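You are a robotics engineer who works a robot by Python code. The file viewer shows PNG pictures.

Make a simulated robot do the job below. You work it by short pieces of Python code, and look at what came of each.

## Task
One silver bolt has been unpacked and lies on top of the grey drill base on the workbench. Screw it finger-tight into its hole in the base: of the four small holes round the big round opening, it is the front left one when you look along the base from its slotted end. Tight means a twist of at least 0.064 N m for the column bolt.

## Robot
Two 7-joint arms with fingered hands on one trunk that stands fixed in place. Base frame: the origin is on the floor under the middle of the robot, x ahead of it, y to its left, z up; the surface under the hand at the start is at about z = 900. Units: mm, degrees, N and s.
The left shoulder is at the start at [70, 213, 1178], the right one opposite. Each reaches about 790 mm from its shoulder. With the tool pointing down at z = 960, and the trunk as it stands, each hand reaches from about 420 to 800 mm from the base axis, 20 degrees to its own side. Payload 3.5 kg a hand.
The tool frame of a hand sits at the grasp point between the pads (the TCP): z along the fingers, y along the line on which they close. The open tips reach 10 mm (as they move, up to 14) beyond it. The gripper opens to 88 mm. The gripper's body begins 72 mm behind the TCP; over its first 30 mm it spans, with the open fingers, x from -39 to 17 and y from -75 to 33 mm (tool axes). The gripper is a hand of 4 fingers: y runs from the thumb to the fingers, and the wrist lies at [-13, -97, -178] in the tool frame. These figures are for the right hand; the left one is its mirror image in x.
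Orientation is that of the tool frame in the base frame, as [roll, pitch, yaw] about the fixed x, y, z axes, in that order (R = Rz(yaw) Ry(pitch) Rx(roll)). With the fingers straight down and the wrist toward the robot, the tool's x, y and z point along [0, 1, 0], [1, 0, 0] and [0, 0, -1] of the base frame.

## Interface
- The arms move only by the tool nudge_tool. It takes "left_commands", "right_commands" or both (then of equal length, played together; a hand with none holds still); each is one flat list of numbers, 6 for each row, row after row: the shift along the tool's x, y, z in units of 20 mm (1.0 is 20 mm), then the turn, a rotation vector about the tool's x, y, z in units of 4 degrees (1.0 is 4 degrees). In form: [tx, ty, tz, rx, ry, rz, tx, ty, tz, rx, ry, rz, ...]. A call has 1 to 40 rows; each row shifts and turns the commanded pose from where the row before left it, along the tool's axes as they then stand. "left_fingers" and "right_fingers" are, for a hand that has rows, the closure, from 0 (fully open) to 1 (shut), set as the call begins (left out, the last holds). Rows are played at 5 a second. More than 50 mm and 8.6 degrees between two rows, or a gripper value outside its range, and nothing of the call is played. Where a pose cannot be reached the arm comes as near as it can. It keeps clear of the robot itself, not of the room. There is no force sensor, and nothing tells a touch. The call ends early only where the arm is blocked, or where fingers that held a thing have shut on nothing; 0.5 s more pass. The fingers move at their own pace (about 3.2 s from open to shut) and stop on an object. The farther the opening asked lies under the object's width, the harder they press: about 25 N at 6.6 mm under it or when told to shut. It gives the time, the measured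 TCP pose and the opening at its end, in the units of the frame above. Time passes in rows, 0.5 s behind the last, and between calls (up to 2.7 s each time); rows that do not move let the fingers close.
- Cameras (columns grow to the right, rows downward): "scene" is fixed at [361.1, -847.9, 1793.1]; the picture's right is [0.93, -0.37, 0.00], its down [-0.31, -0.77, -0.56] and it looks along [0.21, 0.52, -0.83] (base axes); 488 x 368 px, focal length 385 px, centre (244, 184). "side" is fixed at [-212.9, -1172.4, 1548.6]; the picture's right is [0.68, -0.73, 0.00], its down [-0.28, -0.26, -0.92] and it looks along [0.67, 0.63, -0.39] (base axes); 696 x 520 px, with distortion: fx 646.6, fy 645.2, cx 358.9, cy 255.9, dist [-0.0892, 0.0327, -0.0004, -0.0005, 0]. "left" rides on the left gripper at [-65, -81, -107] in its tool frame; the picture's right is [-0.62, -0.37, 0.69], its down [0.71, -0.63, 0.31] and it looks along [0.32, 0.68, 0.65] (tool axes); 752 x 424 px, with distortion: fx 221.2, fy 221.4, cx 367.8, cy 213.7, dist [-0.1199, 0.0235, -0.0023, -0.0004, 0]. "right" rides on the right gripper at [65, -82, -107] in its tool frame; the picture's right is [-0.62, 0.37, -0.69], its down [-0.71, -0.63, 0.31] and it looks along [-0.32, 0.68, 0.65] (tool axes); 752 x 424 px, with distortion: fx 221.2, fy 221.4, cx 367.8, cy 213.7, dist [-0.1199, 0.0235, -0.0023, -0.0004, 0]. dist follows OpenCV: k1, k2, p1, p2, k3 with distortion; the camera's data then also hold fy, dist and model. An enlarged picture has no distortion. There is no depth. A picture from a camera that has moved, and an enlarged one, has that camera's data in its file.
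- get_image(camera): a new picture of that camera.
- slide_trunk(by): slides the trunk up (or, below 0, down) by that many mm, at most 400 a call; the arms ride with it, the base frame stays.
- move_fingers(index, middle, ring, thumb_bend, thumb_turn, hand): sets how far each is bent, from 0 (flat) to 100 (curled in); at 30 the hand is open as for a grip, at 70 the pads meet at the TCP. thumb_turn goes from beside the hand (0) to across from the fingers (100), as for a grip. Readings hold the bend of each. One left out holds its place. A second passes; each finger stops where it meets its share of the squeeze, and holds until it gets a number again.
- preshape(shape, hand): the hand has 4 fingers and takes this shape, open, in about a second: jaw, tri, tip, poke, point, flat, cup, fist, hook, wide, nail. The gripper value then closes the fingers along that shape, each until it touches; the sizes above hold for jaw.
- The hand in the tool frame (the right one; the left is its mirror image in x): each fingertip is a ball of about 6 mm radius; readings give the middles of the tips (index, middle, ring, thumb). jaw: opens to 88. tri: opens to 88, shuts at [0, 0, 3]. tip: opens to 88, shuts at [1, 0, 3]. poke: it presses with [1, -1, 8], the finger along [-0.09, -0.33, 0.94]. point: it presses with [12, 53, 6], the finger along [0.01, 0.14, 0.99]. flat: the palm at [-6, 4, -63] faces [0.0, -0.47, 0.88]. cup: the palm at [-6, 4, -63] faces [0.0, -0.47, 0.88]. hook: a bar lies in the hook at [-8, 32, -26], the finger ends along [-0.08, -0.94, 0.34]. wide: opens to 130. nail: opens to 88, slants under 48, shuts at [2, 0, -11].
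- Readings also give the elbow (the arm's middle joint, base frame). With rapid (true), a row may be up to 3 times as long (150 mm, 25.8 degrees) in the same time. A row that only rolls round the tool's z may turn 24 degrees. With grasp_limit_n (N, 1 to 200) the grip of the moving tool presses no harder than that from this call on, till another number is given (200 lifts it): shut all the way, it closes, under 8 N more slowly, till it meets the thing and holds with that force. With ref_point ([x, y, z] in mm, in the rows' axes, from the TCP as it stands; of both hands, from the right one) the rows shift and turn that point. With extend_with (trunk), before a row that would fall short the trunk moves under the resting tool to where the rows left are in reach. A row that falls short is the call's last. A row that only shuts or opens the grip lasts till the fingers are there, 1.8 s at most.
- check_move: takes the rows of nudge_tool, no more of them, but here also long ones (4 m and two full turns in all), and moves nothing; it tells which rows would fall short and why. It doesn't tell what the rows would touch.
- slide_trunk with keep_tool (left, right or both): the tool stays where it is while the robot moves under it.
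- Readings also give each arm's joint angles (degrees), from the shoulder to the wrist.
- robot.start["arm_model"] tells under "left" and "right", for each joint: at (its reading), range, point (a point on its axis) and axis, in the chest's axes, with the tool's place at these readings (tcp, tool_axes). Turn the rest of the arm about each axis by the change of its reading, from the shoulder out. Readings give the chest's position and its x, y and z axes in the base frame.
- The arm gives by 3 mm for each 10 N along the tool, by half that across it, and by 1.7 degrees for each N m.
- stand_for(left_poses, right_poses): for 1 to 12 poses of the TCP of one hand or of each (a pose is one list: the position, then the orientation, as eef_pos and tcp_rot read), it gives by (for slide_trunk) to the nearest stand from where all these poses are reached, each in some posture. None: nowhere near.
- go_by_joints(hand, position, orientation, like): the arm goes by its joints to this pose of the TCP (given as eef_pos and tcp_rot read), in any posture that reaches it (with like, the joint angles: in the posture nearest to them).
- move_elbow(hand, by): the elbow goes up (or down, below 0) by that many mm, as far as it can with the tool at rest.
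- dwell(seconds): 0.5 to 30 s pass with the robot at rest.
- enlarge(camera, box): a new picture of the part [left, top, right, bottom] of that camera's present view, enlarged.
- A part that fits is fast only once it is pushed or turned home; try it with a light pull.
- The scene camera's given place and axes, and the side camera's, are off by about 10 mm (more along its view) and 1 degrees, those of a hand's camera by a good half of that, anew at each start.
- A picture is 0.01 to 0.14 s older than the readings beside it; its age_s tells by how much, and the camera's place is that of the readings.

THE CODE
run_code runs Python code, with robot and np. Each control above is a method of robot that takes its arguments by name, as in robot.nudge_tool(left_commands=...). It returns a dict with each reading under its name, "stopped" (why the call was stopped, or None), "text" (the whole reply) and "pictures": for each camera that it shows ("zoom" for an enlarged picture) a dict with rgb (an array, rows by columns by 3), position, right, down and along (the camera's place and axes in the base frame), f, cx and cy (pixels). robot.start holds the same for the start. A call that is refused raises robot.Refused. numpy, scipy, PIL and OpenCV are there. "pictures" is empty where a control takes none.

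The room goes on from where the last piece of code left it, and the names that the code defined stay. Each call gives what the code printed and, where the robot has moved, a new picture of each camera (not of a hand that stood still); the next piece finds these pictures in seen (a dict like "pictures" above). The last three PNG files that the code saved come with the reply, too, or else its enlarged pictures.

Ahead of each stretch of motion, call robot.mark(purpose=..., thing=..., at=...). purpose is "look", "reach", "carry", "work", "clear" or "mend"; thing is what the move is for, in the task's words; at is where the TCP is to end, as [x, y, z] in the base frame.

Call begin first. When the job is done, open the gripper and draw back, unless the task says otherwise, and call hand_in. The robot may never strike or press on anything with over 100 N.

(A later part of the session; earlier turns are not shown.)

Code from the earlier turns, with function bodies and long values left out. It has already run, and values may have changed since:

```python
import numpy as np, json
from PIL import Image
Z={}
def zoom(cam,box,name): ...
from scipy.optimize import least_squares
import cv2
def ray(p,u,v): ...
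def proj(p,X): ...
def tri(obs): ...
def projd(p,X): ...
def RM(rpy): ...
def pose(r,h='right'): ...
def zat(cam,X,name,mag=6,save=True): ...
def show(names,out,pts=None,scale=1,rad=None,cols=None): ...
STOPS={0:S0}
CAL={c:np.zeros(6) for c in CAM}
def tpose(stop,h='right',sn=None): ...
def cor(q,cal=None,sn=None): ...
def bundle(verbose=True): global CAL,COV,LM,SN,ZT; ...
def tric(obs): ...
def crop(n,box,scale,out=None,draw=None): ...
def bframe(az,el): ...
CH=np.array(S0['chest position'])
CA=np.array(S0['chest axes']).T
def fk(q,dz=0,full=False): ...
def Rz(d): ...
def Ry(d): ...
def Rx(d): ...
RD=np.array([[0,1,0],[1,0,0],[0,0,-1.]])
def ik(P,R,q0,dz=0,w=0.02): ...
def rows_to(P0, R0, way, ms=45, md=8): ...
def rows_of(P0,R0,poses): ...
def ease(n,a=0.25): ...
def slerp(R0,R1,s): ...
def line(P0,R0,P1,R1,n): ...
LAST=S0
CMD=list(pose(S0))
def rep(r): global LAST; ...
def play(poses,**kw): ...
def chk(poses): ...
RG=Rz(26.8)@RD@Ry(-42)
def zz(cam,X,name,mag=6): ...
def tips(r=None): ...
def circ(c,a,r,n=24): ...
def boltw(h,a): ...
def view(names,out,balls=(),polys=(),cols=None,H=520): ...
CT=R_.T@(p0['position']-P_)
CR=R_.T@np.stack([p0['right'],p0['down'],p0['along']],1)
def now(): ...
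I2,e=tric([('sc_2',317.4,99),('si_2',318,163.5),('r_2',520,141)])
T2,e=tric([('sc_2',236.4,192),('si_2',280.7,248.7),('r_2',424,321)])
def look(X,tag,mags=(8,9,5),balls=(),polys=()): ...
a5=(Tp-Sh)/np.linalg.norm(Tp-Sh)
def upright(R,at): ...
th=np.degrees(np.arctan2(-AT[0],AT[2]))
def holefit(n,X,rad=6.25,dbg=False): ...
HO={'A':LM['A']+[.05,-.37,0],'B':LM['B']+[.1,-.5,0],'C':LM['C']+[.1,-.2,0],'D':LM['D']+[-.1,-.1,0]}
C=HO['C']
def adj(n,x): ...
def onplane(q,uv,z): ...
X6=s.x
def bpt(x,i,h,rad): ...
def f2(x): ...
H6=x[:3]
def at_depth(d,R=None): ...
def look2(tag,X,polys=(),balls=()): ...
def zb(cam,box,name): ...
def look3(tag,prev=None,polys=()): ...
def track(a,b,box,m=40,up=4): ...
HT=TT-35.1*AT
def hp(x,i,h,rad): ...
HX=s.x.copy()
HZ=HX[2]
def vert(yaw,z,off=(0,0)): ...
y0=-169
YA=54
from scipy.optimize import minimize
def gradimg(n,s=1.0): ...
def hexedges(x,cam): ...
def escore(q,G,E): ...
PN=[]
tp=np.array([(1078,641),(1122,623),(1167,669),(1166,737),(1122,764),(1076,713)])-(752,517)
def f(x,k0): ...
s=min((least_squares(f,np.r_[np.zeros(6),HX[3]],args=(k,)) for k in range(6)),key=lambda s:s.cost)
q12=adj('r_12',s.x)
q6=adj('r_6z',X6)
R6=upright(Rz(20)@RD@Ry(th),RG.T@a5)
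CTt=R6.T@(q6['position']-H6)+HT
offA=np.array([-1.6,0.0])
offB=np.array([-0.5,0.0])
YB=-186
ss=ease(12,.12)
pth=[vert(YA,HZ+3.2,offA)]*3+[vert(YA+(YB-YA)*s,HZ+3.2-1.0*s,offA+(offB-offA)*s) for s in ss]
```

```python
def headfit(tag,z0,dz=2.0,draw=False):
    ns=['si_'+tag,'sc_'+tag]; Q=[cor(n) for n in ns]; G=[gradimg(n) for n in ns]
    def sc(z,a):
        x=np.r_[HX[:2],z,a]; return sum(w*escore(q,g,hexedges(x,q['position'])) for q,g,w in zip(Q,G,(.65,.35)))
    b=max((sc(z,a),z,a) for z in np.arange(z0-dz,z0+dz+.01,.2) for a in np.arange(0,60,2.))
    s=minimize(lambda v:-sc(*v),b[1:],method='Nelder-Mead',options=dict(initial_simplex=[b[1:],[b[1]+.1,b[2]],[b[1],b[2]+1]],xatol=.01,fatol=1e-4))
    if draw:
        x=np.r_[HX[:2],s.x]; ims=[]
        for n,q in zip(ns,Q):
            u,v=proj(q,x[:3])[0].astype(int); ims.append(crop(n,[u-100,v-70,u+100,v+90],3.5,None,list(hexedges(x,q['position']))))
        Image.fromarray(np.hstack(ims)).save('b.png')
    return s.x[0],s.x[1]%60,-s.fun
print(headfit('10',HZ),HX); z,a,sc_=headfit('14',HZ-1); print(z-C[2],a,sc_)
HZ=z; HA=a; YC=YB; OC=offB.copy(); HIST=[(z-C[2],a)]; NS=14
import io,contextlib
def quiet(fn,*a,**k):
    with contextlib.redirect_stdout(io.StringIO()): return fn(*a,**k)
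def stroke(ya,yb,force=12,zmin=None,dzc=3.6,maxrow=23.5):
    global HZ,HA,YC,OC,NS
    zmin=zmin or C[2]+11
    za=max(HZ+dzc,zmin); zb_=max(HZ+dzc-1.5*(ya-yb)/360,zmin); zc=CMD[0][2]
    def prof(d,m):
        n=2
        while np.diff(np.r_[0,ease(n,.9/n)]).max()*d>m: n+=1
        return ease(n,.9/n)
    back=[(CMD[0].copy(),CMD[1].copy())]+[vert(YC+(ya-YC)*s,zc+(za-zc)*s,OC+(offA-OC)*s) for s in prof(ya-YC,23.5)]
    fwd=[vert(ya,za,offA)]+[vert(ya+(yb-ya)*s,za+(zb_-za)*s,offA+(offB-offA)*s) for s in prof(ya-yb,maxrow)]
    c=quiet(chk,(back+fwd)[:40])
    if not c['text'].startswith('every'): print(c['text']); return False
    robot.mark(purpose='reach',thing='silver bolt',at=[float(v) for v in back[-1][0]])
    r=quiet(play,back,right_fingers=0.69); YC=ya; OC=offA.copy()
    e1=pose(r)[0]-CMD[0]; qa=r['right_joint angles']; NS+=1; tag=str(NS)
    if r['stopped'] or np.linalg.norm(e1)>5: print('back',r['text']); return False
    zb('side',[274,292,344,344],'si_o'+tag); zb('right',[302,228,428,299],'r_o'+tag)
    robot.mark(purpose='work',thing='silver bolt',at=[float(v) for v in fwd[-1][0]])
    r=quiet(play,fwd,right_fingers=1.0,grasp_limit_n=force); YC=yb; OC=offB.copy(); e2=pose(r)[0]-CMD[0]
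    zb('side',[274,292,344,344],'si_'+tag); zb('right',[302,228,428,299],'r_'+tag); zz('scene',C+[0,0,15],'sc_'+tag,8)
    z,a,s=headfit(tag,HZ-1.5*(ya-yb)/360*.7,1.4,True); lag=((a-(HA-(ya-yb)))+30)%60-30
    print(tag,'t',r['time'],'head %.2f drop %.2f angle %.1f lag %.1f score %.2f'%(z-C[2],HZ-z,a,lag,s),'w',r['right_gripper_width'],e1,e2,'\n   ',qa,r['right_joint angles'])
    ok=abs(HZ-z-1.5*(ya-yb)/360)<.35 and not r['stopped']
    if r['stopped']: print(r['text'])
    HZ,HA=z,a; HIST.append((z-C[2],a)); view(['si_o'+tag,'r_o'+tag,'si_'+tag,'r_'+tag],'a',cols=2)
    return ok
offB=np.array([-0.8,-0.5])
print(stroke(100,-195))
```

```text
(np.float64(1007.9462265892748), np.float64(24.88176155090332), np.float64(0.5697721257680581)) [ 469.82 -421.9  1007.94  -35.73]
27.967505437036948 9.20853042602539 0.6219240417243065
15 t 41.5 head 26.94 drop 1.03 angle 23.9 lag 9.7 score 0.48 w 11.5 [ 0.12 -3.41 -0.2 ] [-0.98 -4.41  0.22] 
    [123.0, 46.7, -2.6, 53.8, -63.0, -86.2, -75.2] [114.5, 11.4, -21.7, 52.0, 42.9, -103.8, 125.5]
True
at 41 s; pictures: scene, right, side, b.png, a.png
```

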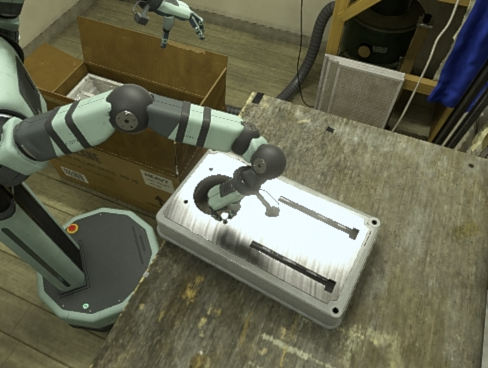

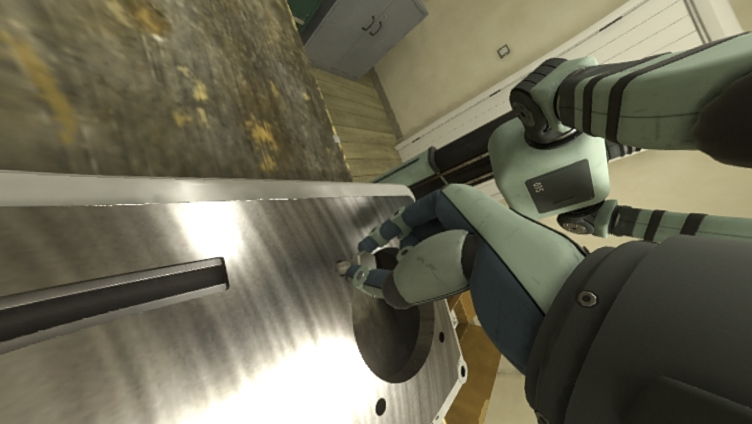

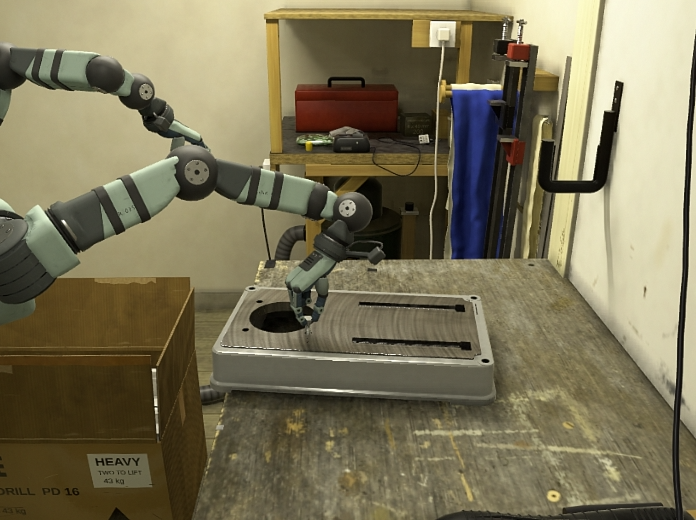

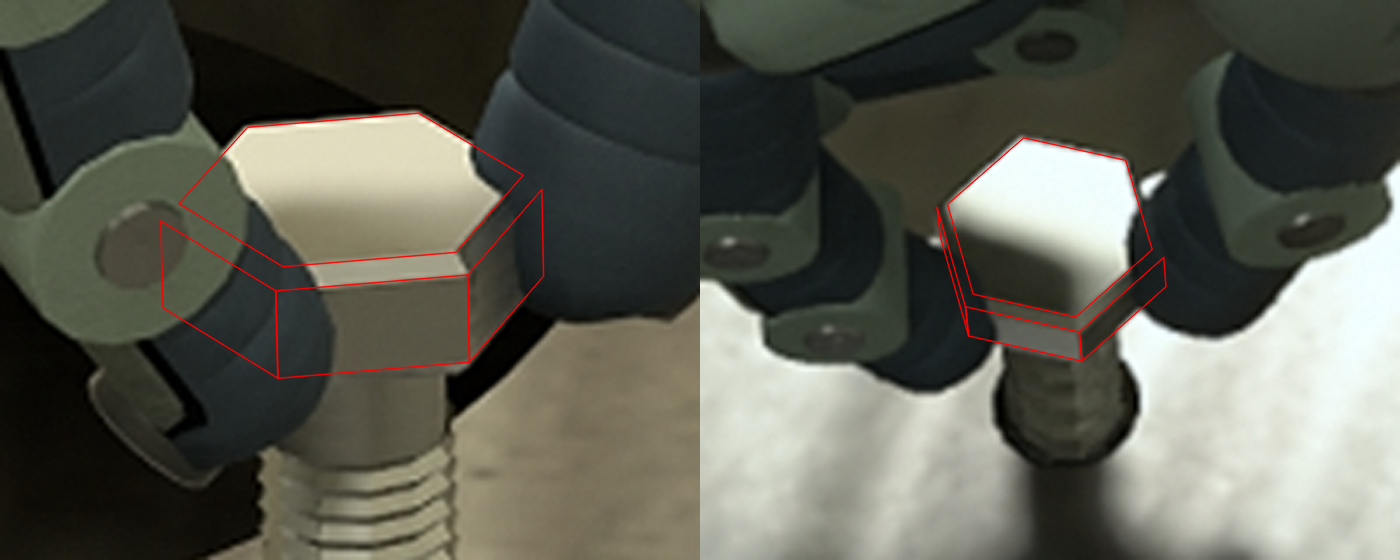

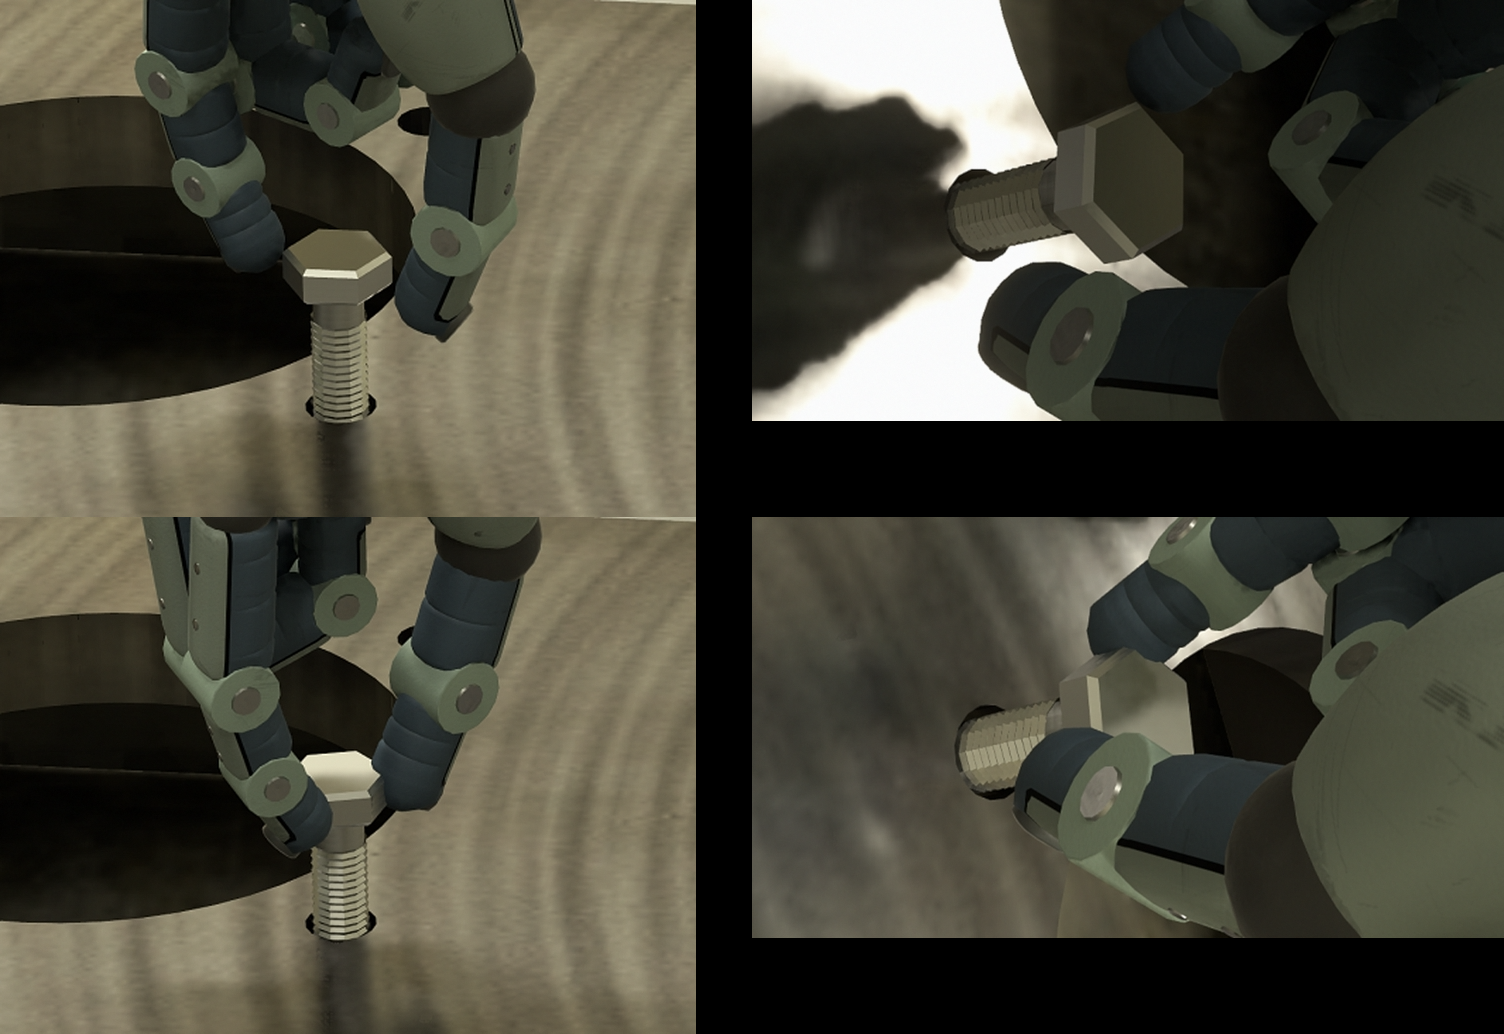

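```python
def camfit(n,hz,ha,holes,dbg=False,rot=None):
    # true place of the hand camera from the bolt head and other holes
    q=cor(n); G=gradimg(n,1.3); x=np.r_[HX[:2],hz,ha]; E=hexedges(x,q['position'])
    def sc(du,dv): return escore(dict(q,cx=q['cx']+du,cy=q['cy']+dv),G,E)
    b=max((sc(i,j),i,j) for i in range(-45,46,2) for j in range(-45,46,2))
    b=max((sc(b[1]+i,b[2]+j),b[1]+i,b[2]+j) for i in np.arange(-2,2.1,.5) for j in np.arange(-2,2.1,.5))
    uvh=proj(q,x[:3])[0]+b[1:]
    def f(y):
        r=list(proj(adj(n,y),x[:3])[0]-uvh)
        for m,uv,X in holes: r+=list((onplane(adj(m,y),uv,C[2])-X)[:2]/.25)
        return np.r_[r,y[:3]/2,y[3:]/.2]
    s=least_squares(f,np.zeros(6))
    if dbg: print(n,b,s.x,s.fun[:-6])
    return adj(n,s.x),b[0],np.abs(s.fun[:-6]).max()
def axes(q): return np.stack([q['right'],q['down'],q['along']],1)
now(); hs=[]
for k in 'AB':
    zz('right',HO[k],'rh'+k,6); hs.append(('rh'+k,holefit('rh'+k,HO[k],dbg=True),HO[k]))
q15,_,_=camfit('r_15',HZ,HA,hs,True)
qo15,_,_=camfit('r_o15',HIST[0][0]+C[2],HIST[0][1],[],True)
I_,e1=tri([(qo15,422,65),(cor('si_o15'),250,237)]);T_,e2=tri([(qo15,285,320),(cor('si_o15'),432,298)]); print(I_-C,T_-C,e1,e2)
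print('mid in cam o15',axes(qo15).T@((I_+T_)/2-qo15['position']),(I_+T_)/2-C)
m=(tri([(q12,1178-752,573-517),(cor('si_12'),330,212)])[0]+tri([(q12,1037-752,846-517),(cor('si_12'),361,319)])[0])/2
print('mid in cam 12',axes(q12).T@(m-q12['position']))
q2=cor('r_2');print('mid in cam 2',axes(q2).T@((I2+T2)/2-q2['position']))
print('nominal',axes(q6).T@R6@(np.array([0,0,2.7])-CTt))
print('head in cam now',axes(q15).T@(np.r_[HX[:2],HZ]-q15['position']))
for n,h in(('r_13',(HX[2],HX[3])),('r_14',(HIST[0][0]+C[2],HIST[0][1]))):
    q,_,_=camfit(n,*h,[],True); print(n,axes(q).T@(np.r_[HX[:2],h[0]]-q['position']))
view(['rhA','rhB'],'a')
```

```text
rhA off [-1.03 -3.26] r 6.23 res 0.06
rhB off [-1.87 -2.53] r 6.27 res 0.04
r_15 (0.3321538558410079, np.float64(-9.5), np.float64(-14.0)) [ 1.62  0.95  1.11  0.05 -0.03  0.05] [ 0.03  0.08  0.32  0.05 -0.27 -0.  ]
r_o15 (0.8500035914435887, np.float64(-4.0), np.float64(-4.5)) [ 0.64 -0.1   0.23  0.   -0.02 -0.01] [0.01 0.02]
[-4.6  18.15 29.33] [  0.44 -23.59  30.59] [0.1, 0.1] [0.1, 0.1]
mid in cam o15 [ -3.95  31.92 153.52] [-2.08 -2.72 29.96]
mid in cam 12 [ -4.09  32.32 156.63]
mid in cam 2 [ -3.62  31.88 152.58]
nominal [ -3.95  32.34 154.11]
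head in cam now [ -2.19  35.41 156.07]
r_13 (0.5708516040183231, np.float64(4.5), np.float64(8.0)) [-0.43  0.9  -0.21  0.02  0.01  0.02] [-0.02 -0.03]
r_13 [ -2.61  32.64 153.16]
r_14 (0.4423224768494221, np.float64(-0.5), np.float64(-14.0)) [ 1.24  0.88 -0.2   0.01 -0.03 -0.03] [0.   0.05]
r_14 [ -4.07  31.92 152.1 ]
at 41 s; pictures: a.png
```

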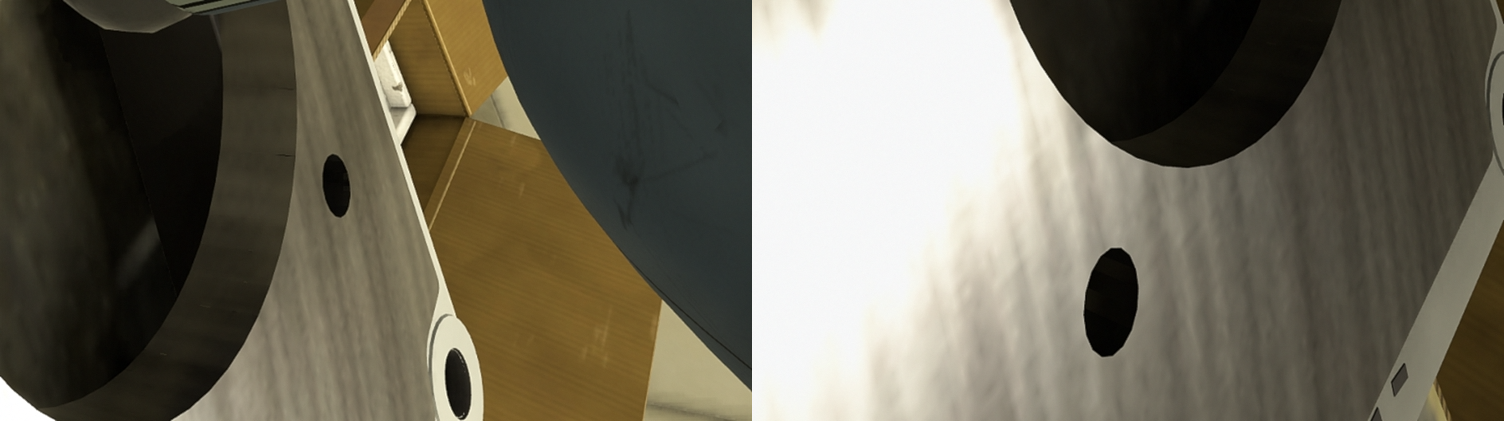

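```python
def startpose(n=5):
    out=[]
    for k in range(n):
        d=np.ones(3)*(k+.5)/n-.5
        r=robot.check_move(right_commands=[float(v) for v in np.r_[CMD[1].T@d/20,0,0,0]])
        key=[k for k in r if 'fingertips' in k][0]
        out.append(np.array(r[key])-d-np.array(LAST['right_fingertips'])@CMD[1].T)
    return np.mean(out,0)
print(startpose(10)-CMD[0]); print(pose(LAST)[0]-CMD[0]); print(LAST['text'])
for k in sorted(STOPS)[-8:]:
    s=STOPS[k]; CH_=CH.copy(); p=fk(s['right_joint angles'])[0]; pc=CA.T@(p-CH); p2=np.array(s['chest position'])+np.array(s['chest axes']).T@pc
    print(k,s['right_tcp_rot'],np.array(s['right_eef_pos'])-C,p-C,p2-C)
```

```text
[[-0.09 -0.6  -1.58]
 [-0.19 -0.8  -1.48]
 [-0.44 -0.75 -0.68]
 [-0.63 -1.68 -0.78]]
[-0.98 -4.41  0.22]
time: 41.5
left_eef_pos: [518.1, -6.1, 1187.9]
left_tcp_rot: [-179.8, -0.1, 90.0]
left_gripper_width: 87.4
left_shape: jaw
left_bend: [30.0, 30.0, 30.0, 30.0, 97.0]
left_fingertips: [[-4.2, 49.1, 2.2], [9.0, 50.1, 2.8], [22.8, 49.8, -0.1], [-0.2, -49.7, 1.9]]
left_joint angles: [146.6, 2.2, 62.5, 86.0, 64.7, -21.2, -6.2]
left_elbow: [245.5, 199.5, 1417.4]
right_eef_pos: [468.1, -426.9, 1009.4]
right_tcp_rot: [179.8, -0.1, -105.1]
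right_gripper_width: 11.5
right_shape: tip
right_bend: [66.0, 100.0, 100.0, 64.0, 100.0]
right_fingertips: [[2.8, 10.0, 2.7], [-6.5, -1.9, -49.2], [-20.5, -4.1, -54.4], [-0.4, -13.2, 2.5]]
right_joint angles: [114.5, 11.4, -21.7, 52.0, 42.9, -103.8, 125.5]
right_elbow: [339.0, -281.2, 1270.1]
right joints allow a turn about the tool's z of: [70.0, -290.0]
trunk travel left (down, up): [-741.0, 99.0]
chest position: [3.5, -3.1, 1177.3]
chest axes: [[1.0, -0.0003, -0.0033], [0.0003, 1.0, 0.0022], [0.0033, -0.0022, 1.0]]
9 [178.1, -37.0, 31.2] [-0.98  0.39 30.86] [-3.72  1.26 30.61] [-3.96  1.82 31.53]
10 [177.7, -36.6, -78.5] [-0.48  1.29 28.06] [-2.44  0.38 30.48] [-2.33  0.77 30.78]
11 [178.0, -36.7, -78.9] [ 0.02  0.19 30.36] [-2.23  0.69 32.18] [-1.21  0.76 31.51]
12 [-179.9, 0.0, 144.0] [ 0.32 -2.31 31.16] [-1.3   0.53 33.75] [-1.91 -0.6  31.61]
13 [-180.0, -0.1, 143.9] [-2.38 -0.01 30.96] [-4.55  0.66 33.79] [-5.25 -0.13 31.86]
14 [-179.8, 0.0, -96.1] [-0.38 -1.11 31.16] [-3.79 -0.48 31.98] [-2.97 -0.03 32.15]
15 [179.8, 0.2, -170.2] [-1.48 -3.41 31.36] [-4.71 -1.32 33.38] [-2.92 -0.8  32.71]
16 [179.8, -0.1, -105.1] [-1.78 -4.91 30.56] [-4.62 -2.32 32.5 ] [-4.81 -3.7  31.3 ]
at 41 s; pictures: scene, side
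```

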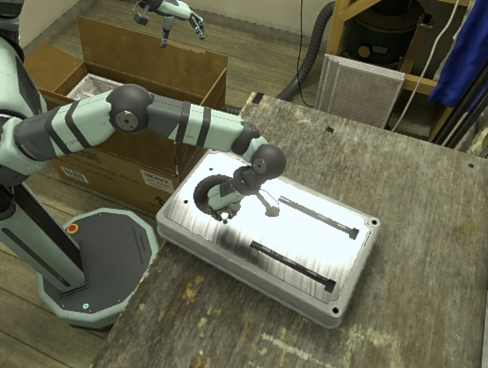

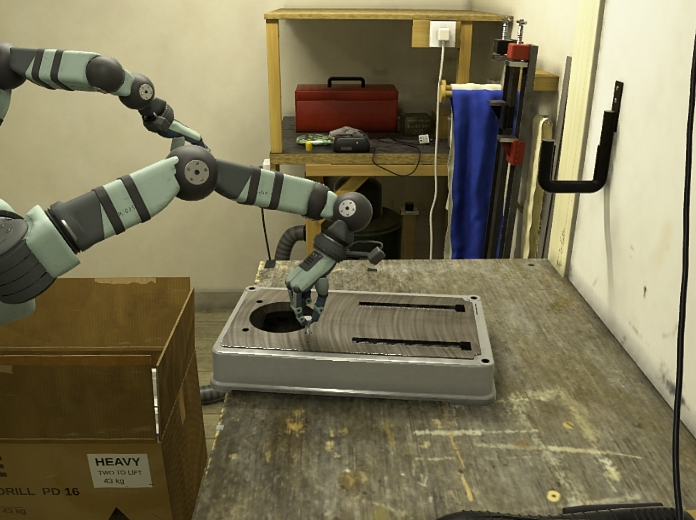

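```python
MID=np.array([-3.9,32.1,153.7])
def pinch_off(n,hz,ha,holes=()):
    q,s,_=camfit(n,hz,ha,list(holes)); return q['position']+axes(q)@MID-np.r_[HX[:2],hz],s
def go(n,ya=100,yb=-195,force=10,**k):
    global offA,offB
    for i in range(n):
        h0=(HZ,HA); ns=NS; ok=stroke(ya,yb,force,**k)
        if 'r_'+str(NS) not in Z or NS==ns: return False
        ea,sa=pinch_off('r_o'+str(NS),*h0); eb,sb=pinch_off('r_'+str(NS),HZ,HA)
        print('    off start',ea,round(sa,2),'end',eb,round(sb,2),'offA',offA,'offB',offB)
        if sa>.5: offA=offA-0.5*np.clip(ea[:2],-2,2)
        if sb>.3: offB=offB-0.3*np.clip(eb[:2],-2,2)
        if not ok or np.linalg.norm(eb[:2])>4: return False
    return True
offA=np.array([0.3,2.5]); offB=np.array([-0.3,0.8])
print(go(2,dzc=3.0))
```

```text
16 t 51.0 head 25.69 drop 1.25 angle 43.1 lag 14.2 score 0.68 w 11.1 [ 0.52 -1.31 -1.77] [-0.68 -1.61 -1.34] 
    [121.7, 46.1, -2.1, 53.1, -64.6, -85.6, -73.7] [113.9, 11.1, -21.2, 51.8, 44.5, -103.5, 124.4]
    off start [ 1.45  2.19 -0.05] 0.46 end [-0.61  0.72 -1.13] 0.52 offA [0.3 2.5] offB [-0.3  0.8]
17 t 59.9 head 24.45 drop 1.24 angle 44.8 lag -3.3 score 0.71 w 12.7 [ 0.72 -3.61 -1.23] [ 0.14 -0.2  -1.6 ] 
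    [121.0, 46.5, -1.3, 52.4, -65.4, -86.0, -73.1] [114.3, 11.2, -20.6, 52.3, 43.1, -102.7, 126.1]
    off start [ 1.8   1.29 -0.5 ] 0.86 end [ 0.84  1.15 -0.12] 0.51 offA [0.3 2.5] offB [-0.12  0.58]
True
at 60 s; pictures: scene, right, side, b.png, a.png
```

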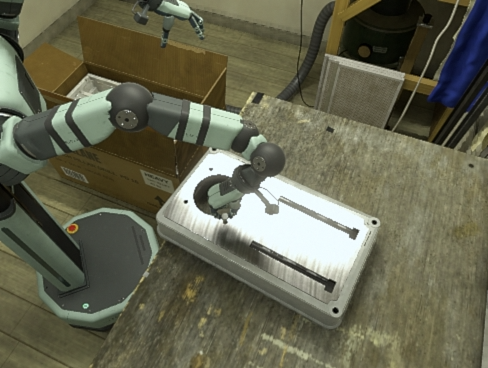

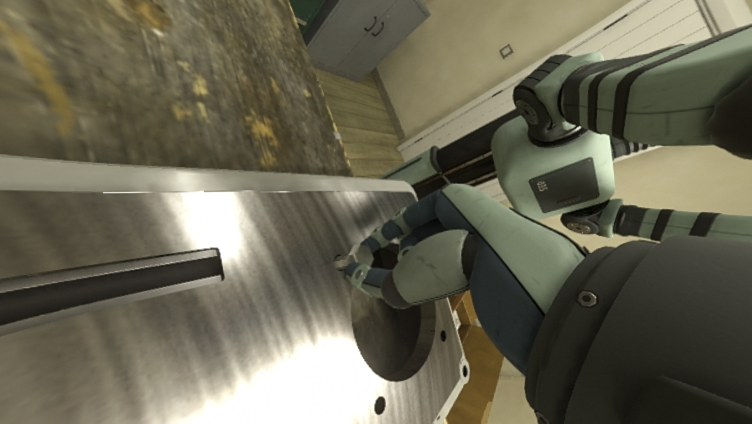

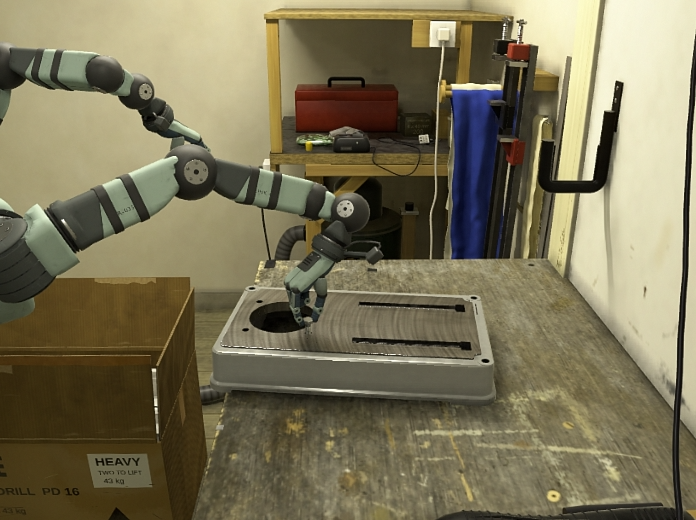

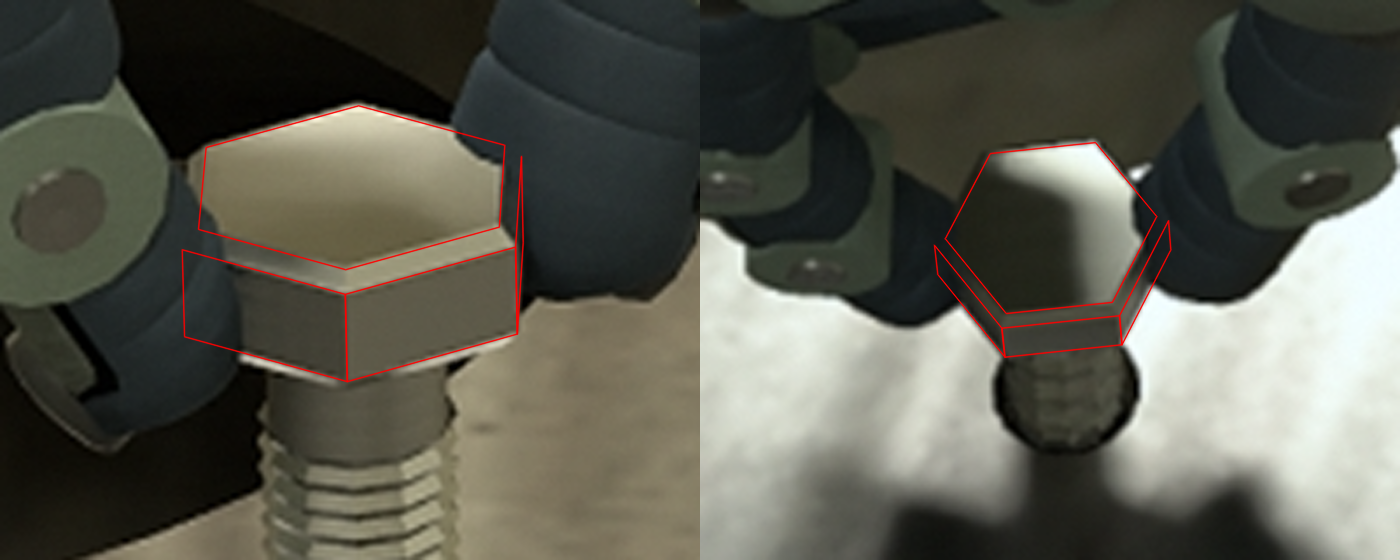

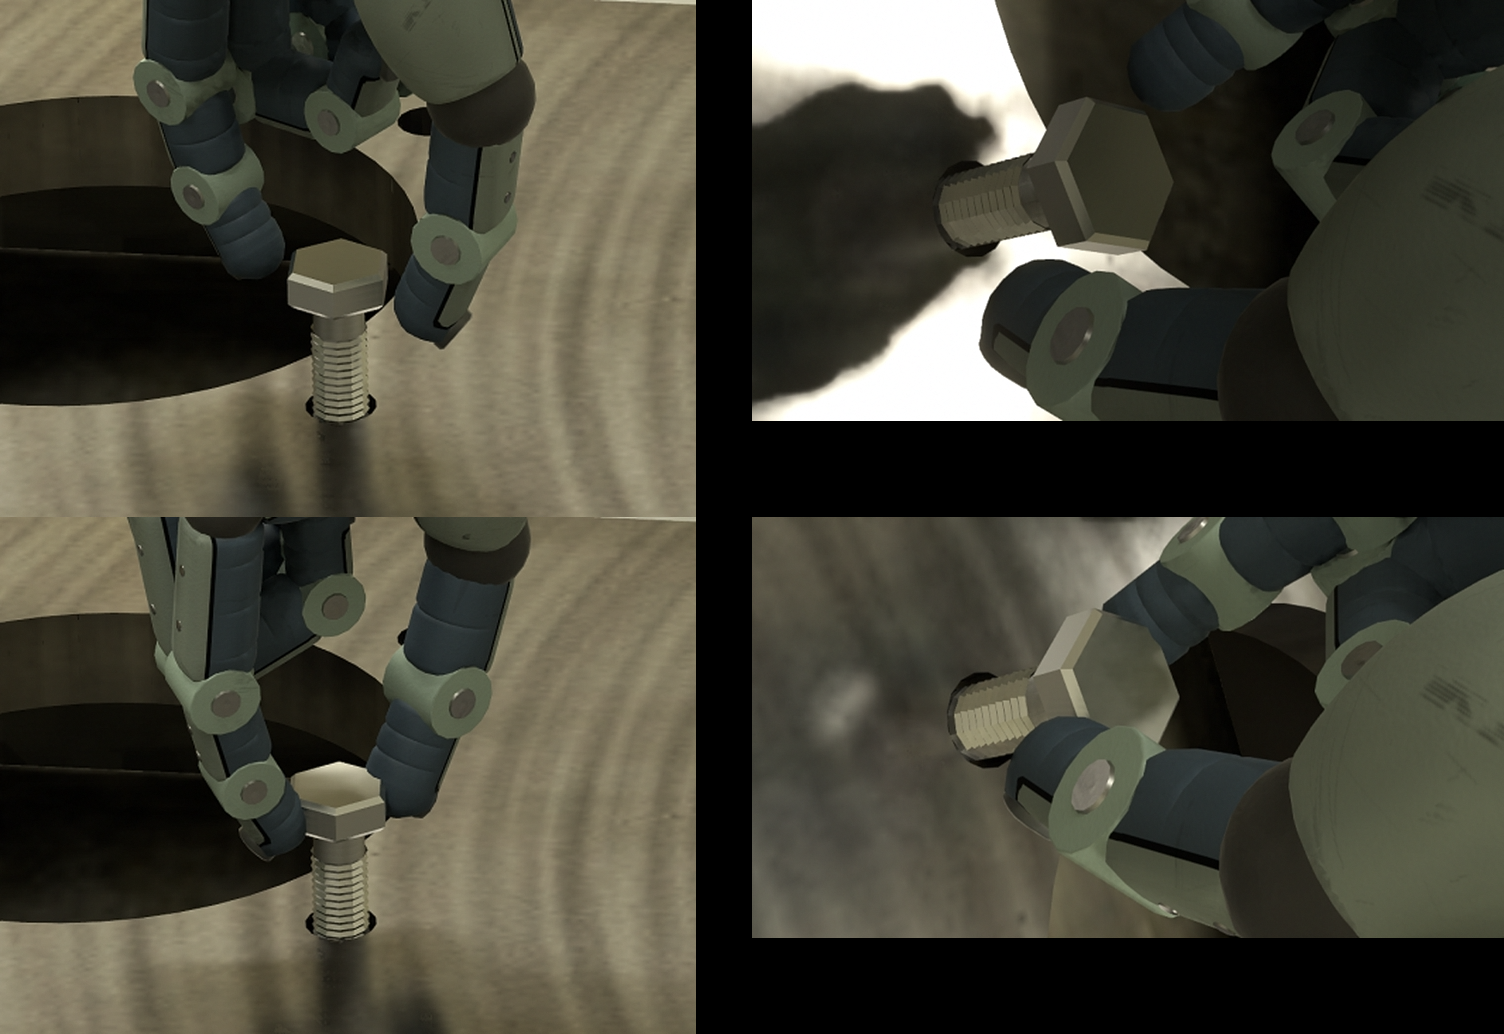

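```python
offA=np.array([-0.6,1.3]); offB=np.array([-0.5,0.0])
print(go(5,force=9,dzc=3.2))
```

```text
18 t 68.8 head 23.27 drop 1.18 angle 51.0 lag 1.2 score 0.65 w 9.9 [ 0.42 -2.21 -1.69] [-0.28 -1.01 -0.46] 
    [120.2, 47.0, -0.2, 51.6, -66.5, -86.8, -72.0] [114.3, 11.5, -20.5, 52.5, 42.3, -102.4, 127.2]
    off start [ 0.16 -0.28  0.45] 0.84 end [ 0.04 -0.13 -0.3 ] 0.55 offA [-0.6  1.3] offB [-0.5  0. ]
19 t 77.7 head 22.00 drop 1.27 angle 54.7 lag -1.2 score 0.67 w 12.9 [ 0.5  -0.45 -1.81] [ 0.24 -1.15 -1.48] 
    [121.3, 46.1, -2.6, 52.9, -65.5, -85.1, -73.6] [113.7, 11.3, -20.8, 51.9, 43.9, -102.9, 125.3]
    off start [ 0.75  1.14 -1.15] 0.77 end [ 0.17 -0.06 -0.86] 0.52 offA [-0.68  1.44] offB [-0.51  0.04]
20 t 86.5 head 20.91 drop 1.09 angle 53.2 lag -6.5 score 0.68 w 11.7 [-0.32 -0.38 -1.24] [ 0.19 -0.27 -2.41] 
    [121.1, 46.4, -2.3, 52.8, -65.8, -85.3, -73.5] [114.4, 11.8, -19.7, 52.8, 42.0, -101.8, 127.6]
    off start [ 0.29  1.1  -0.68] 0.73 end [ 0.15  0.77 -1.1 ] 0.51 offA [-1.06  0.87] offB [-0.56  0.06]
21 t 95.4 head 19.52 drop 1.38 angle 55.7 lag -2.5 score 0.71 w 13.9 [ 1.43 -1.33 -2.65] [ 0.43 -1.84 -2.92] 
    [119.8, 46.7, -1.4, 51.7, -66.8, -85.5, -72.4] [114.0, 11.8, -19.6, 52.2, 43.0, -101.9, 126.9]
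    off start [-0.33 -1.45 -0.81] 0.76 end [ 0.26  0.19 -2.31] 0.54 offA [-1.2   0.32] offB [-0.61 -0.17]
22 t 104.1 head 18.25 drop 1.27 angle 57.8 lag -2.9 score 0.70 w 10.6 [ 1.36 -0.56 -2.16] [ 1.11 -0.98 -3.33] 
    [120.5, 46.2, -2.2, 52.7, -64.6, -85.0, -74.7] [113.9, 11.9, -19.7, 52.2, 42.9, -101.8, 126.9]
    off start [ 1.19  1.39 -2.  ] 0.74 end [ 0.96 -0.61 -1.35] 0.49 offA [-1.04  1.05] offB [-0.68 -0.23]
True
at 104 s; pictures: scene, right, side, b.png, a.png
```

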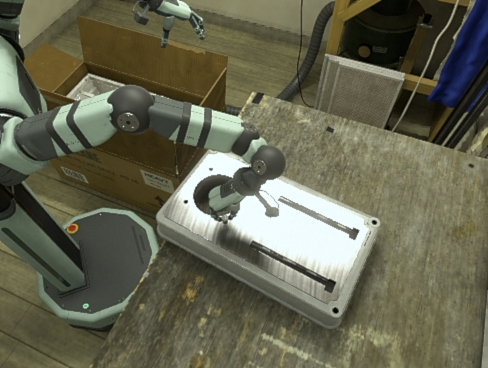

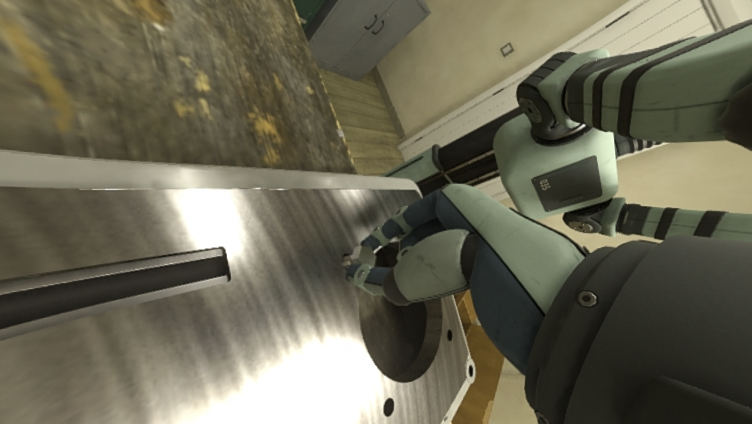

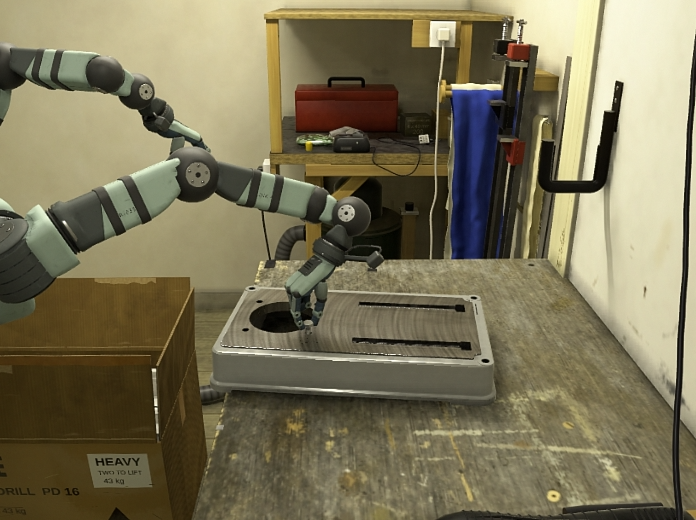

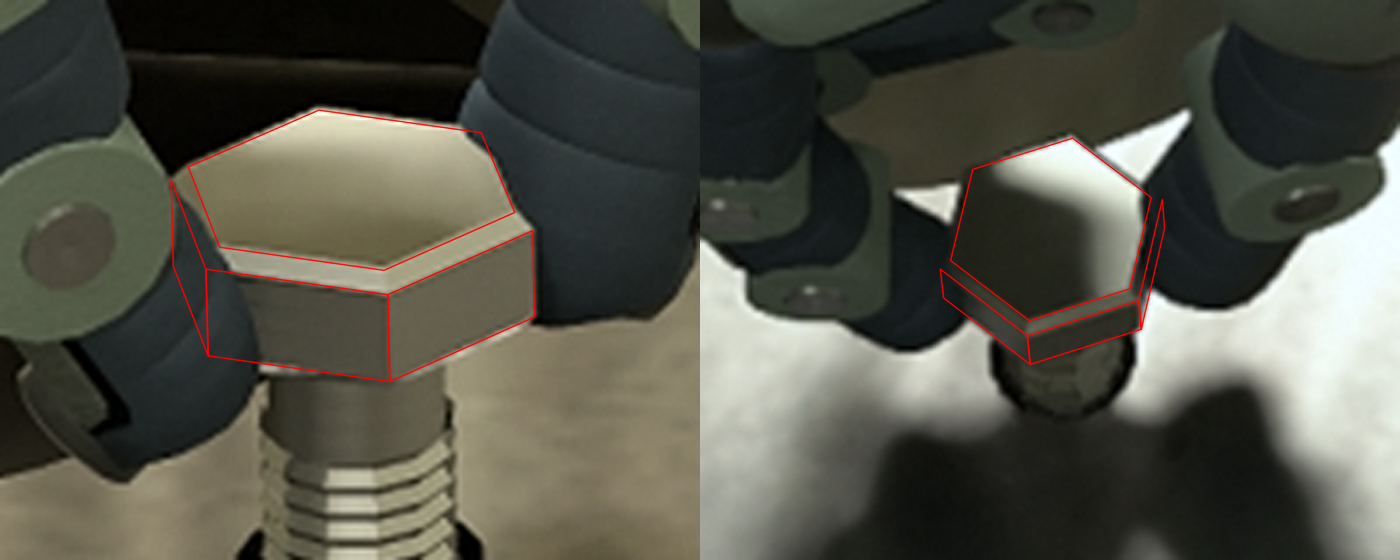

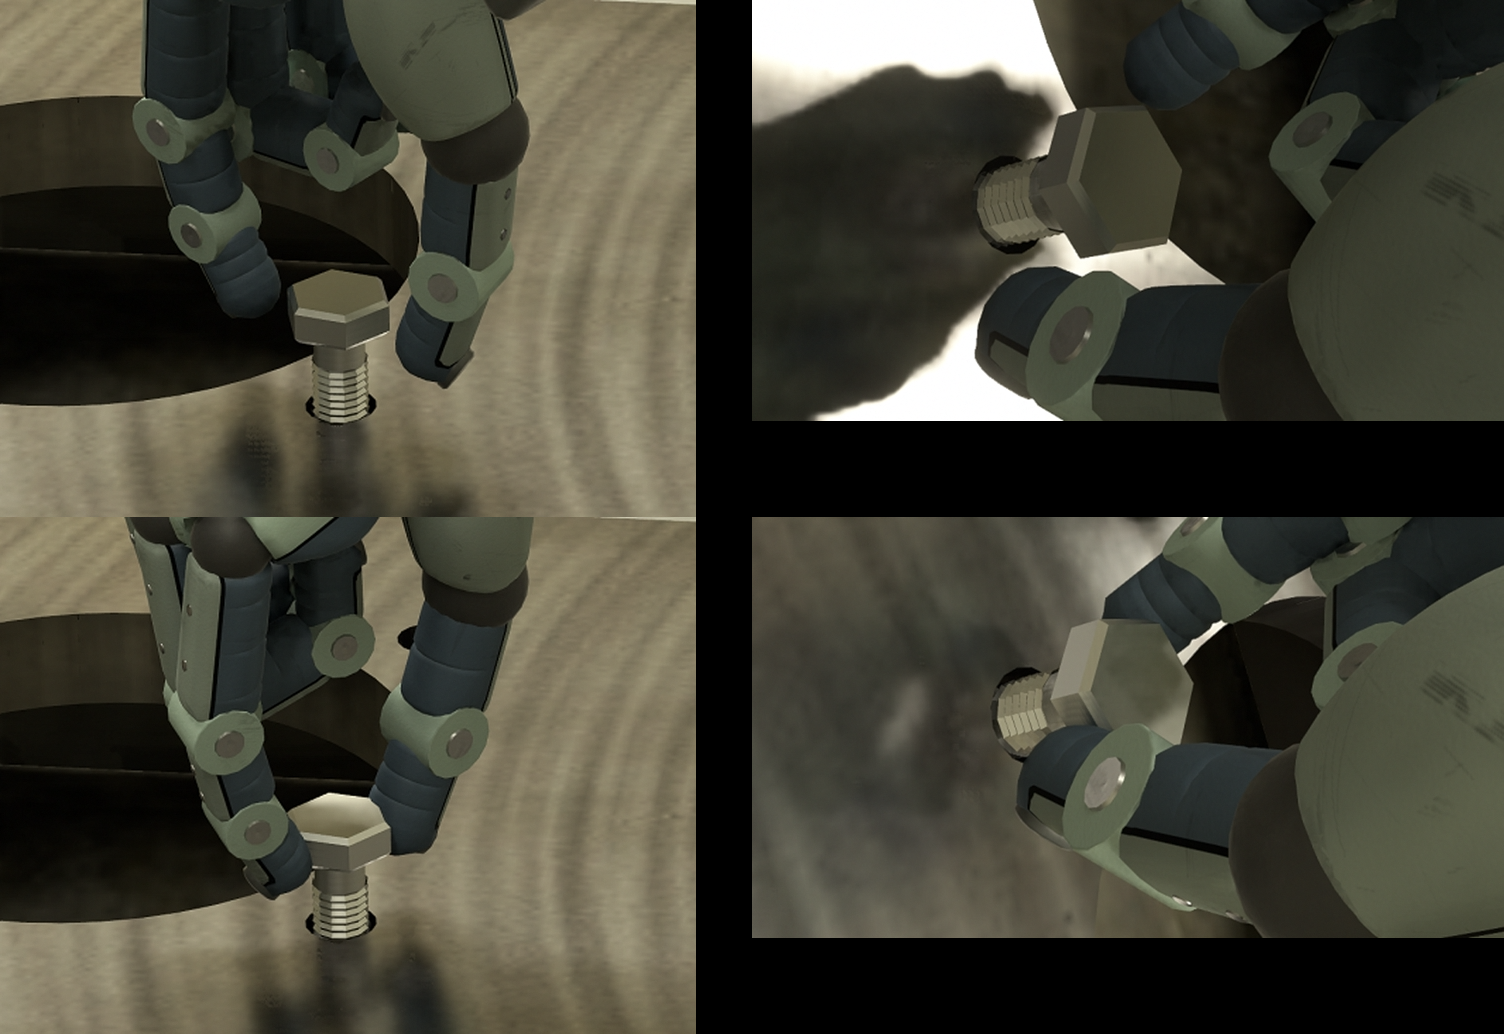

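```python
print(startpose(5)-CMD[0])
offA=np.array([-1.2,0.7]); offB=np.array([-0.9,-0.2])
print(go(5,force=9,dzc=4.6,zmin=C[2]+13))
```

```text
[[ 0.08 -2.25 -1.53]
 [-0.43 -2.32 -2.43]
 [-0.04 -1.8  -1.83]
 [ 0.13 -1.74 -2.23]]
23 t 113.1 head 17.99 drop 0.26 angle 35.3 lag -27.5 score 0.70 w 3.9 [ 0.62 -2.01 -2.59] [-3.28  2.19 -0.16] 
    [119.8, 46.7, -1.6, 51.8, -66.5, -85.3, -72.9] [113.8, 11.6, -19.8, 52.6, 44.0, -102.0, 125.8]
    off start [ 0.56 -0.3  -1.13] 0.68 end [-3.8   3.51  1.19] 0.76 offA [-1.2  0.7] offB [-0.9 -0.2]
False
at 113 s; pictures: scene, right, side, b.png, a.png
```

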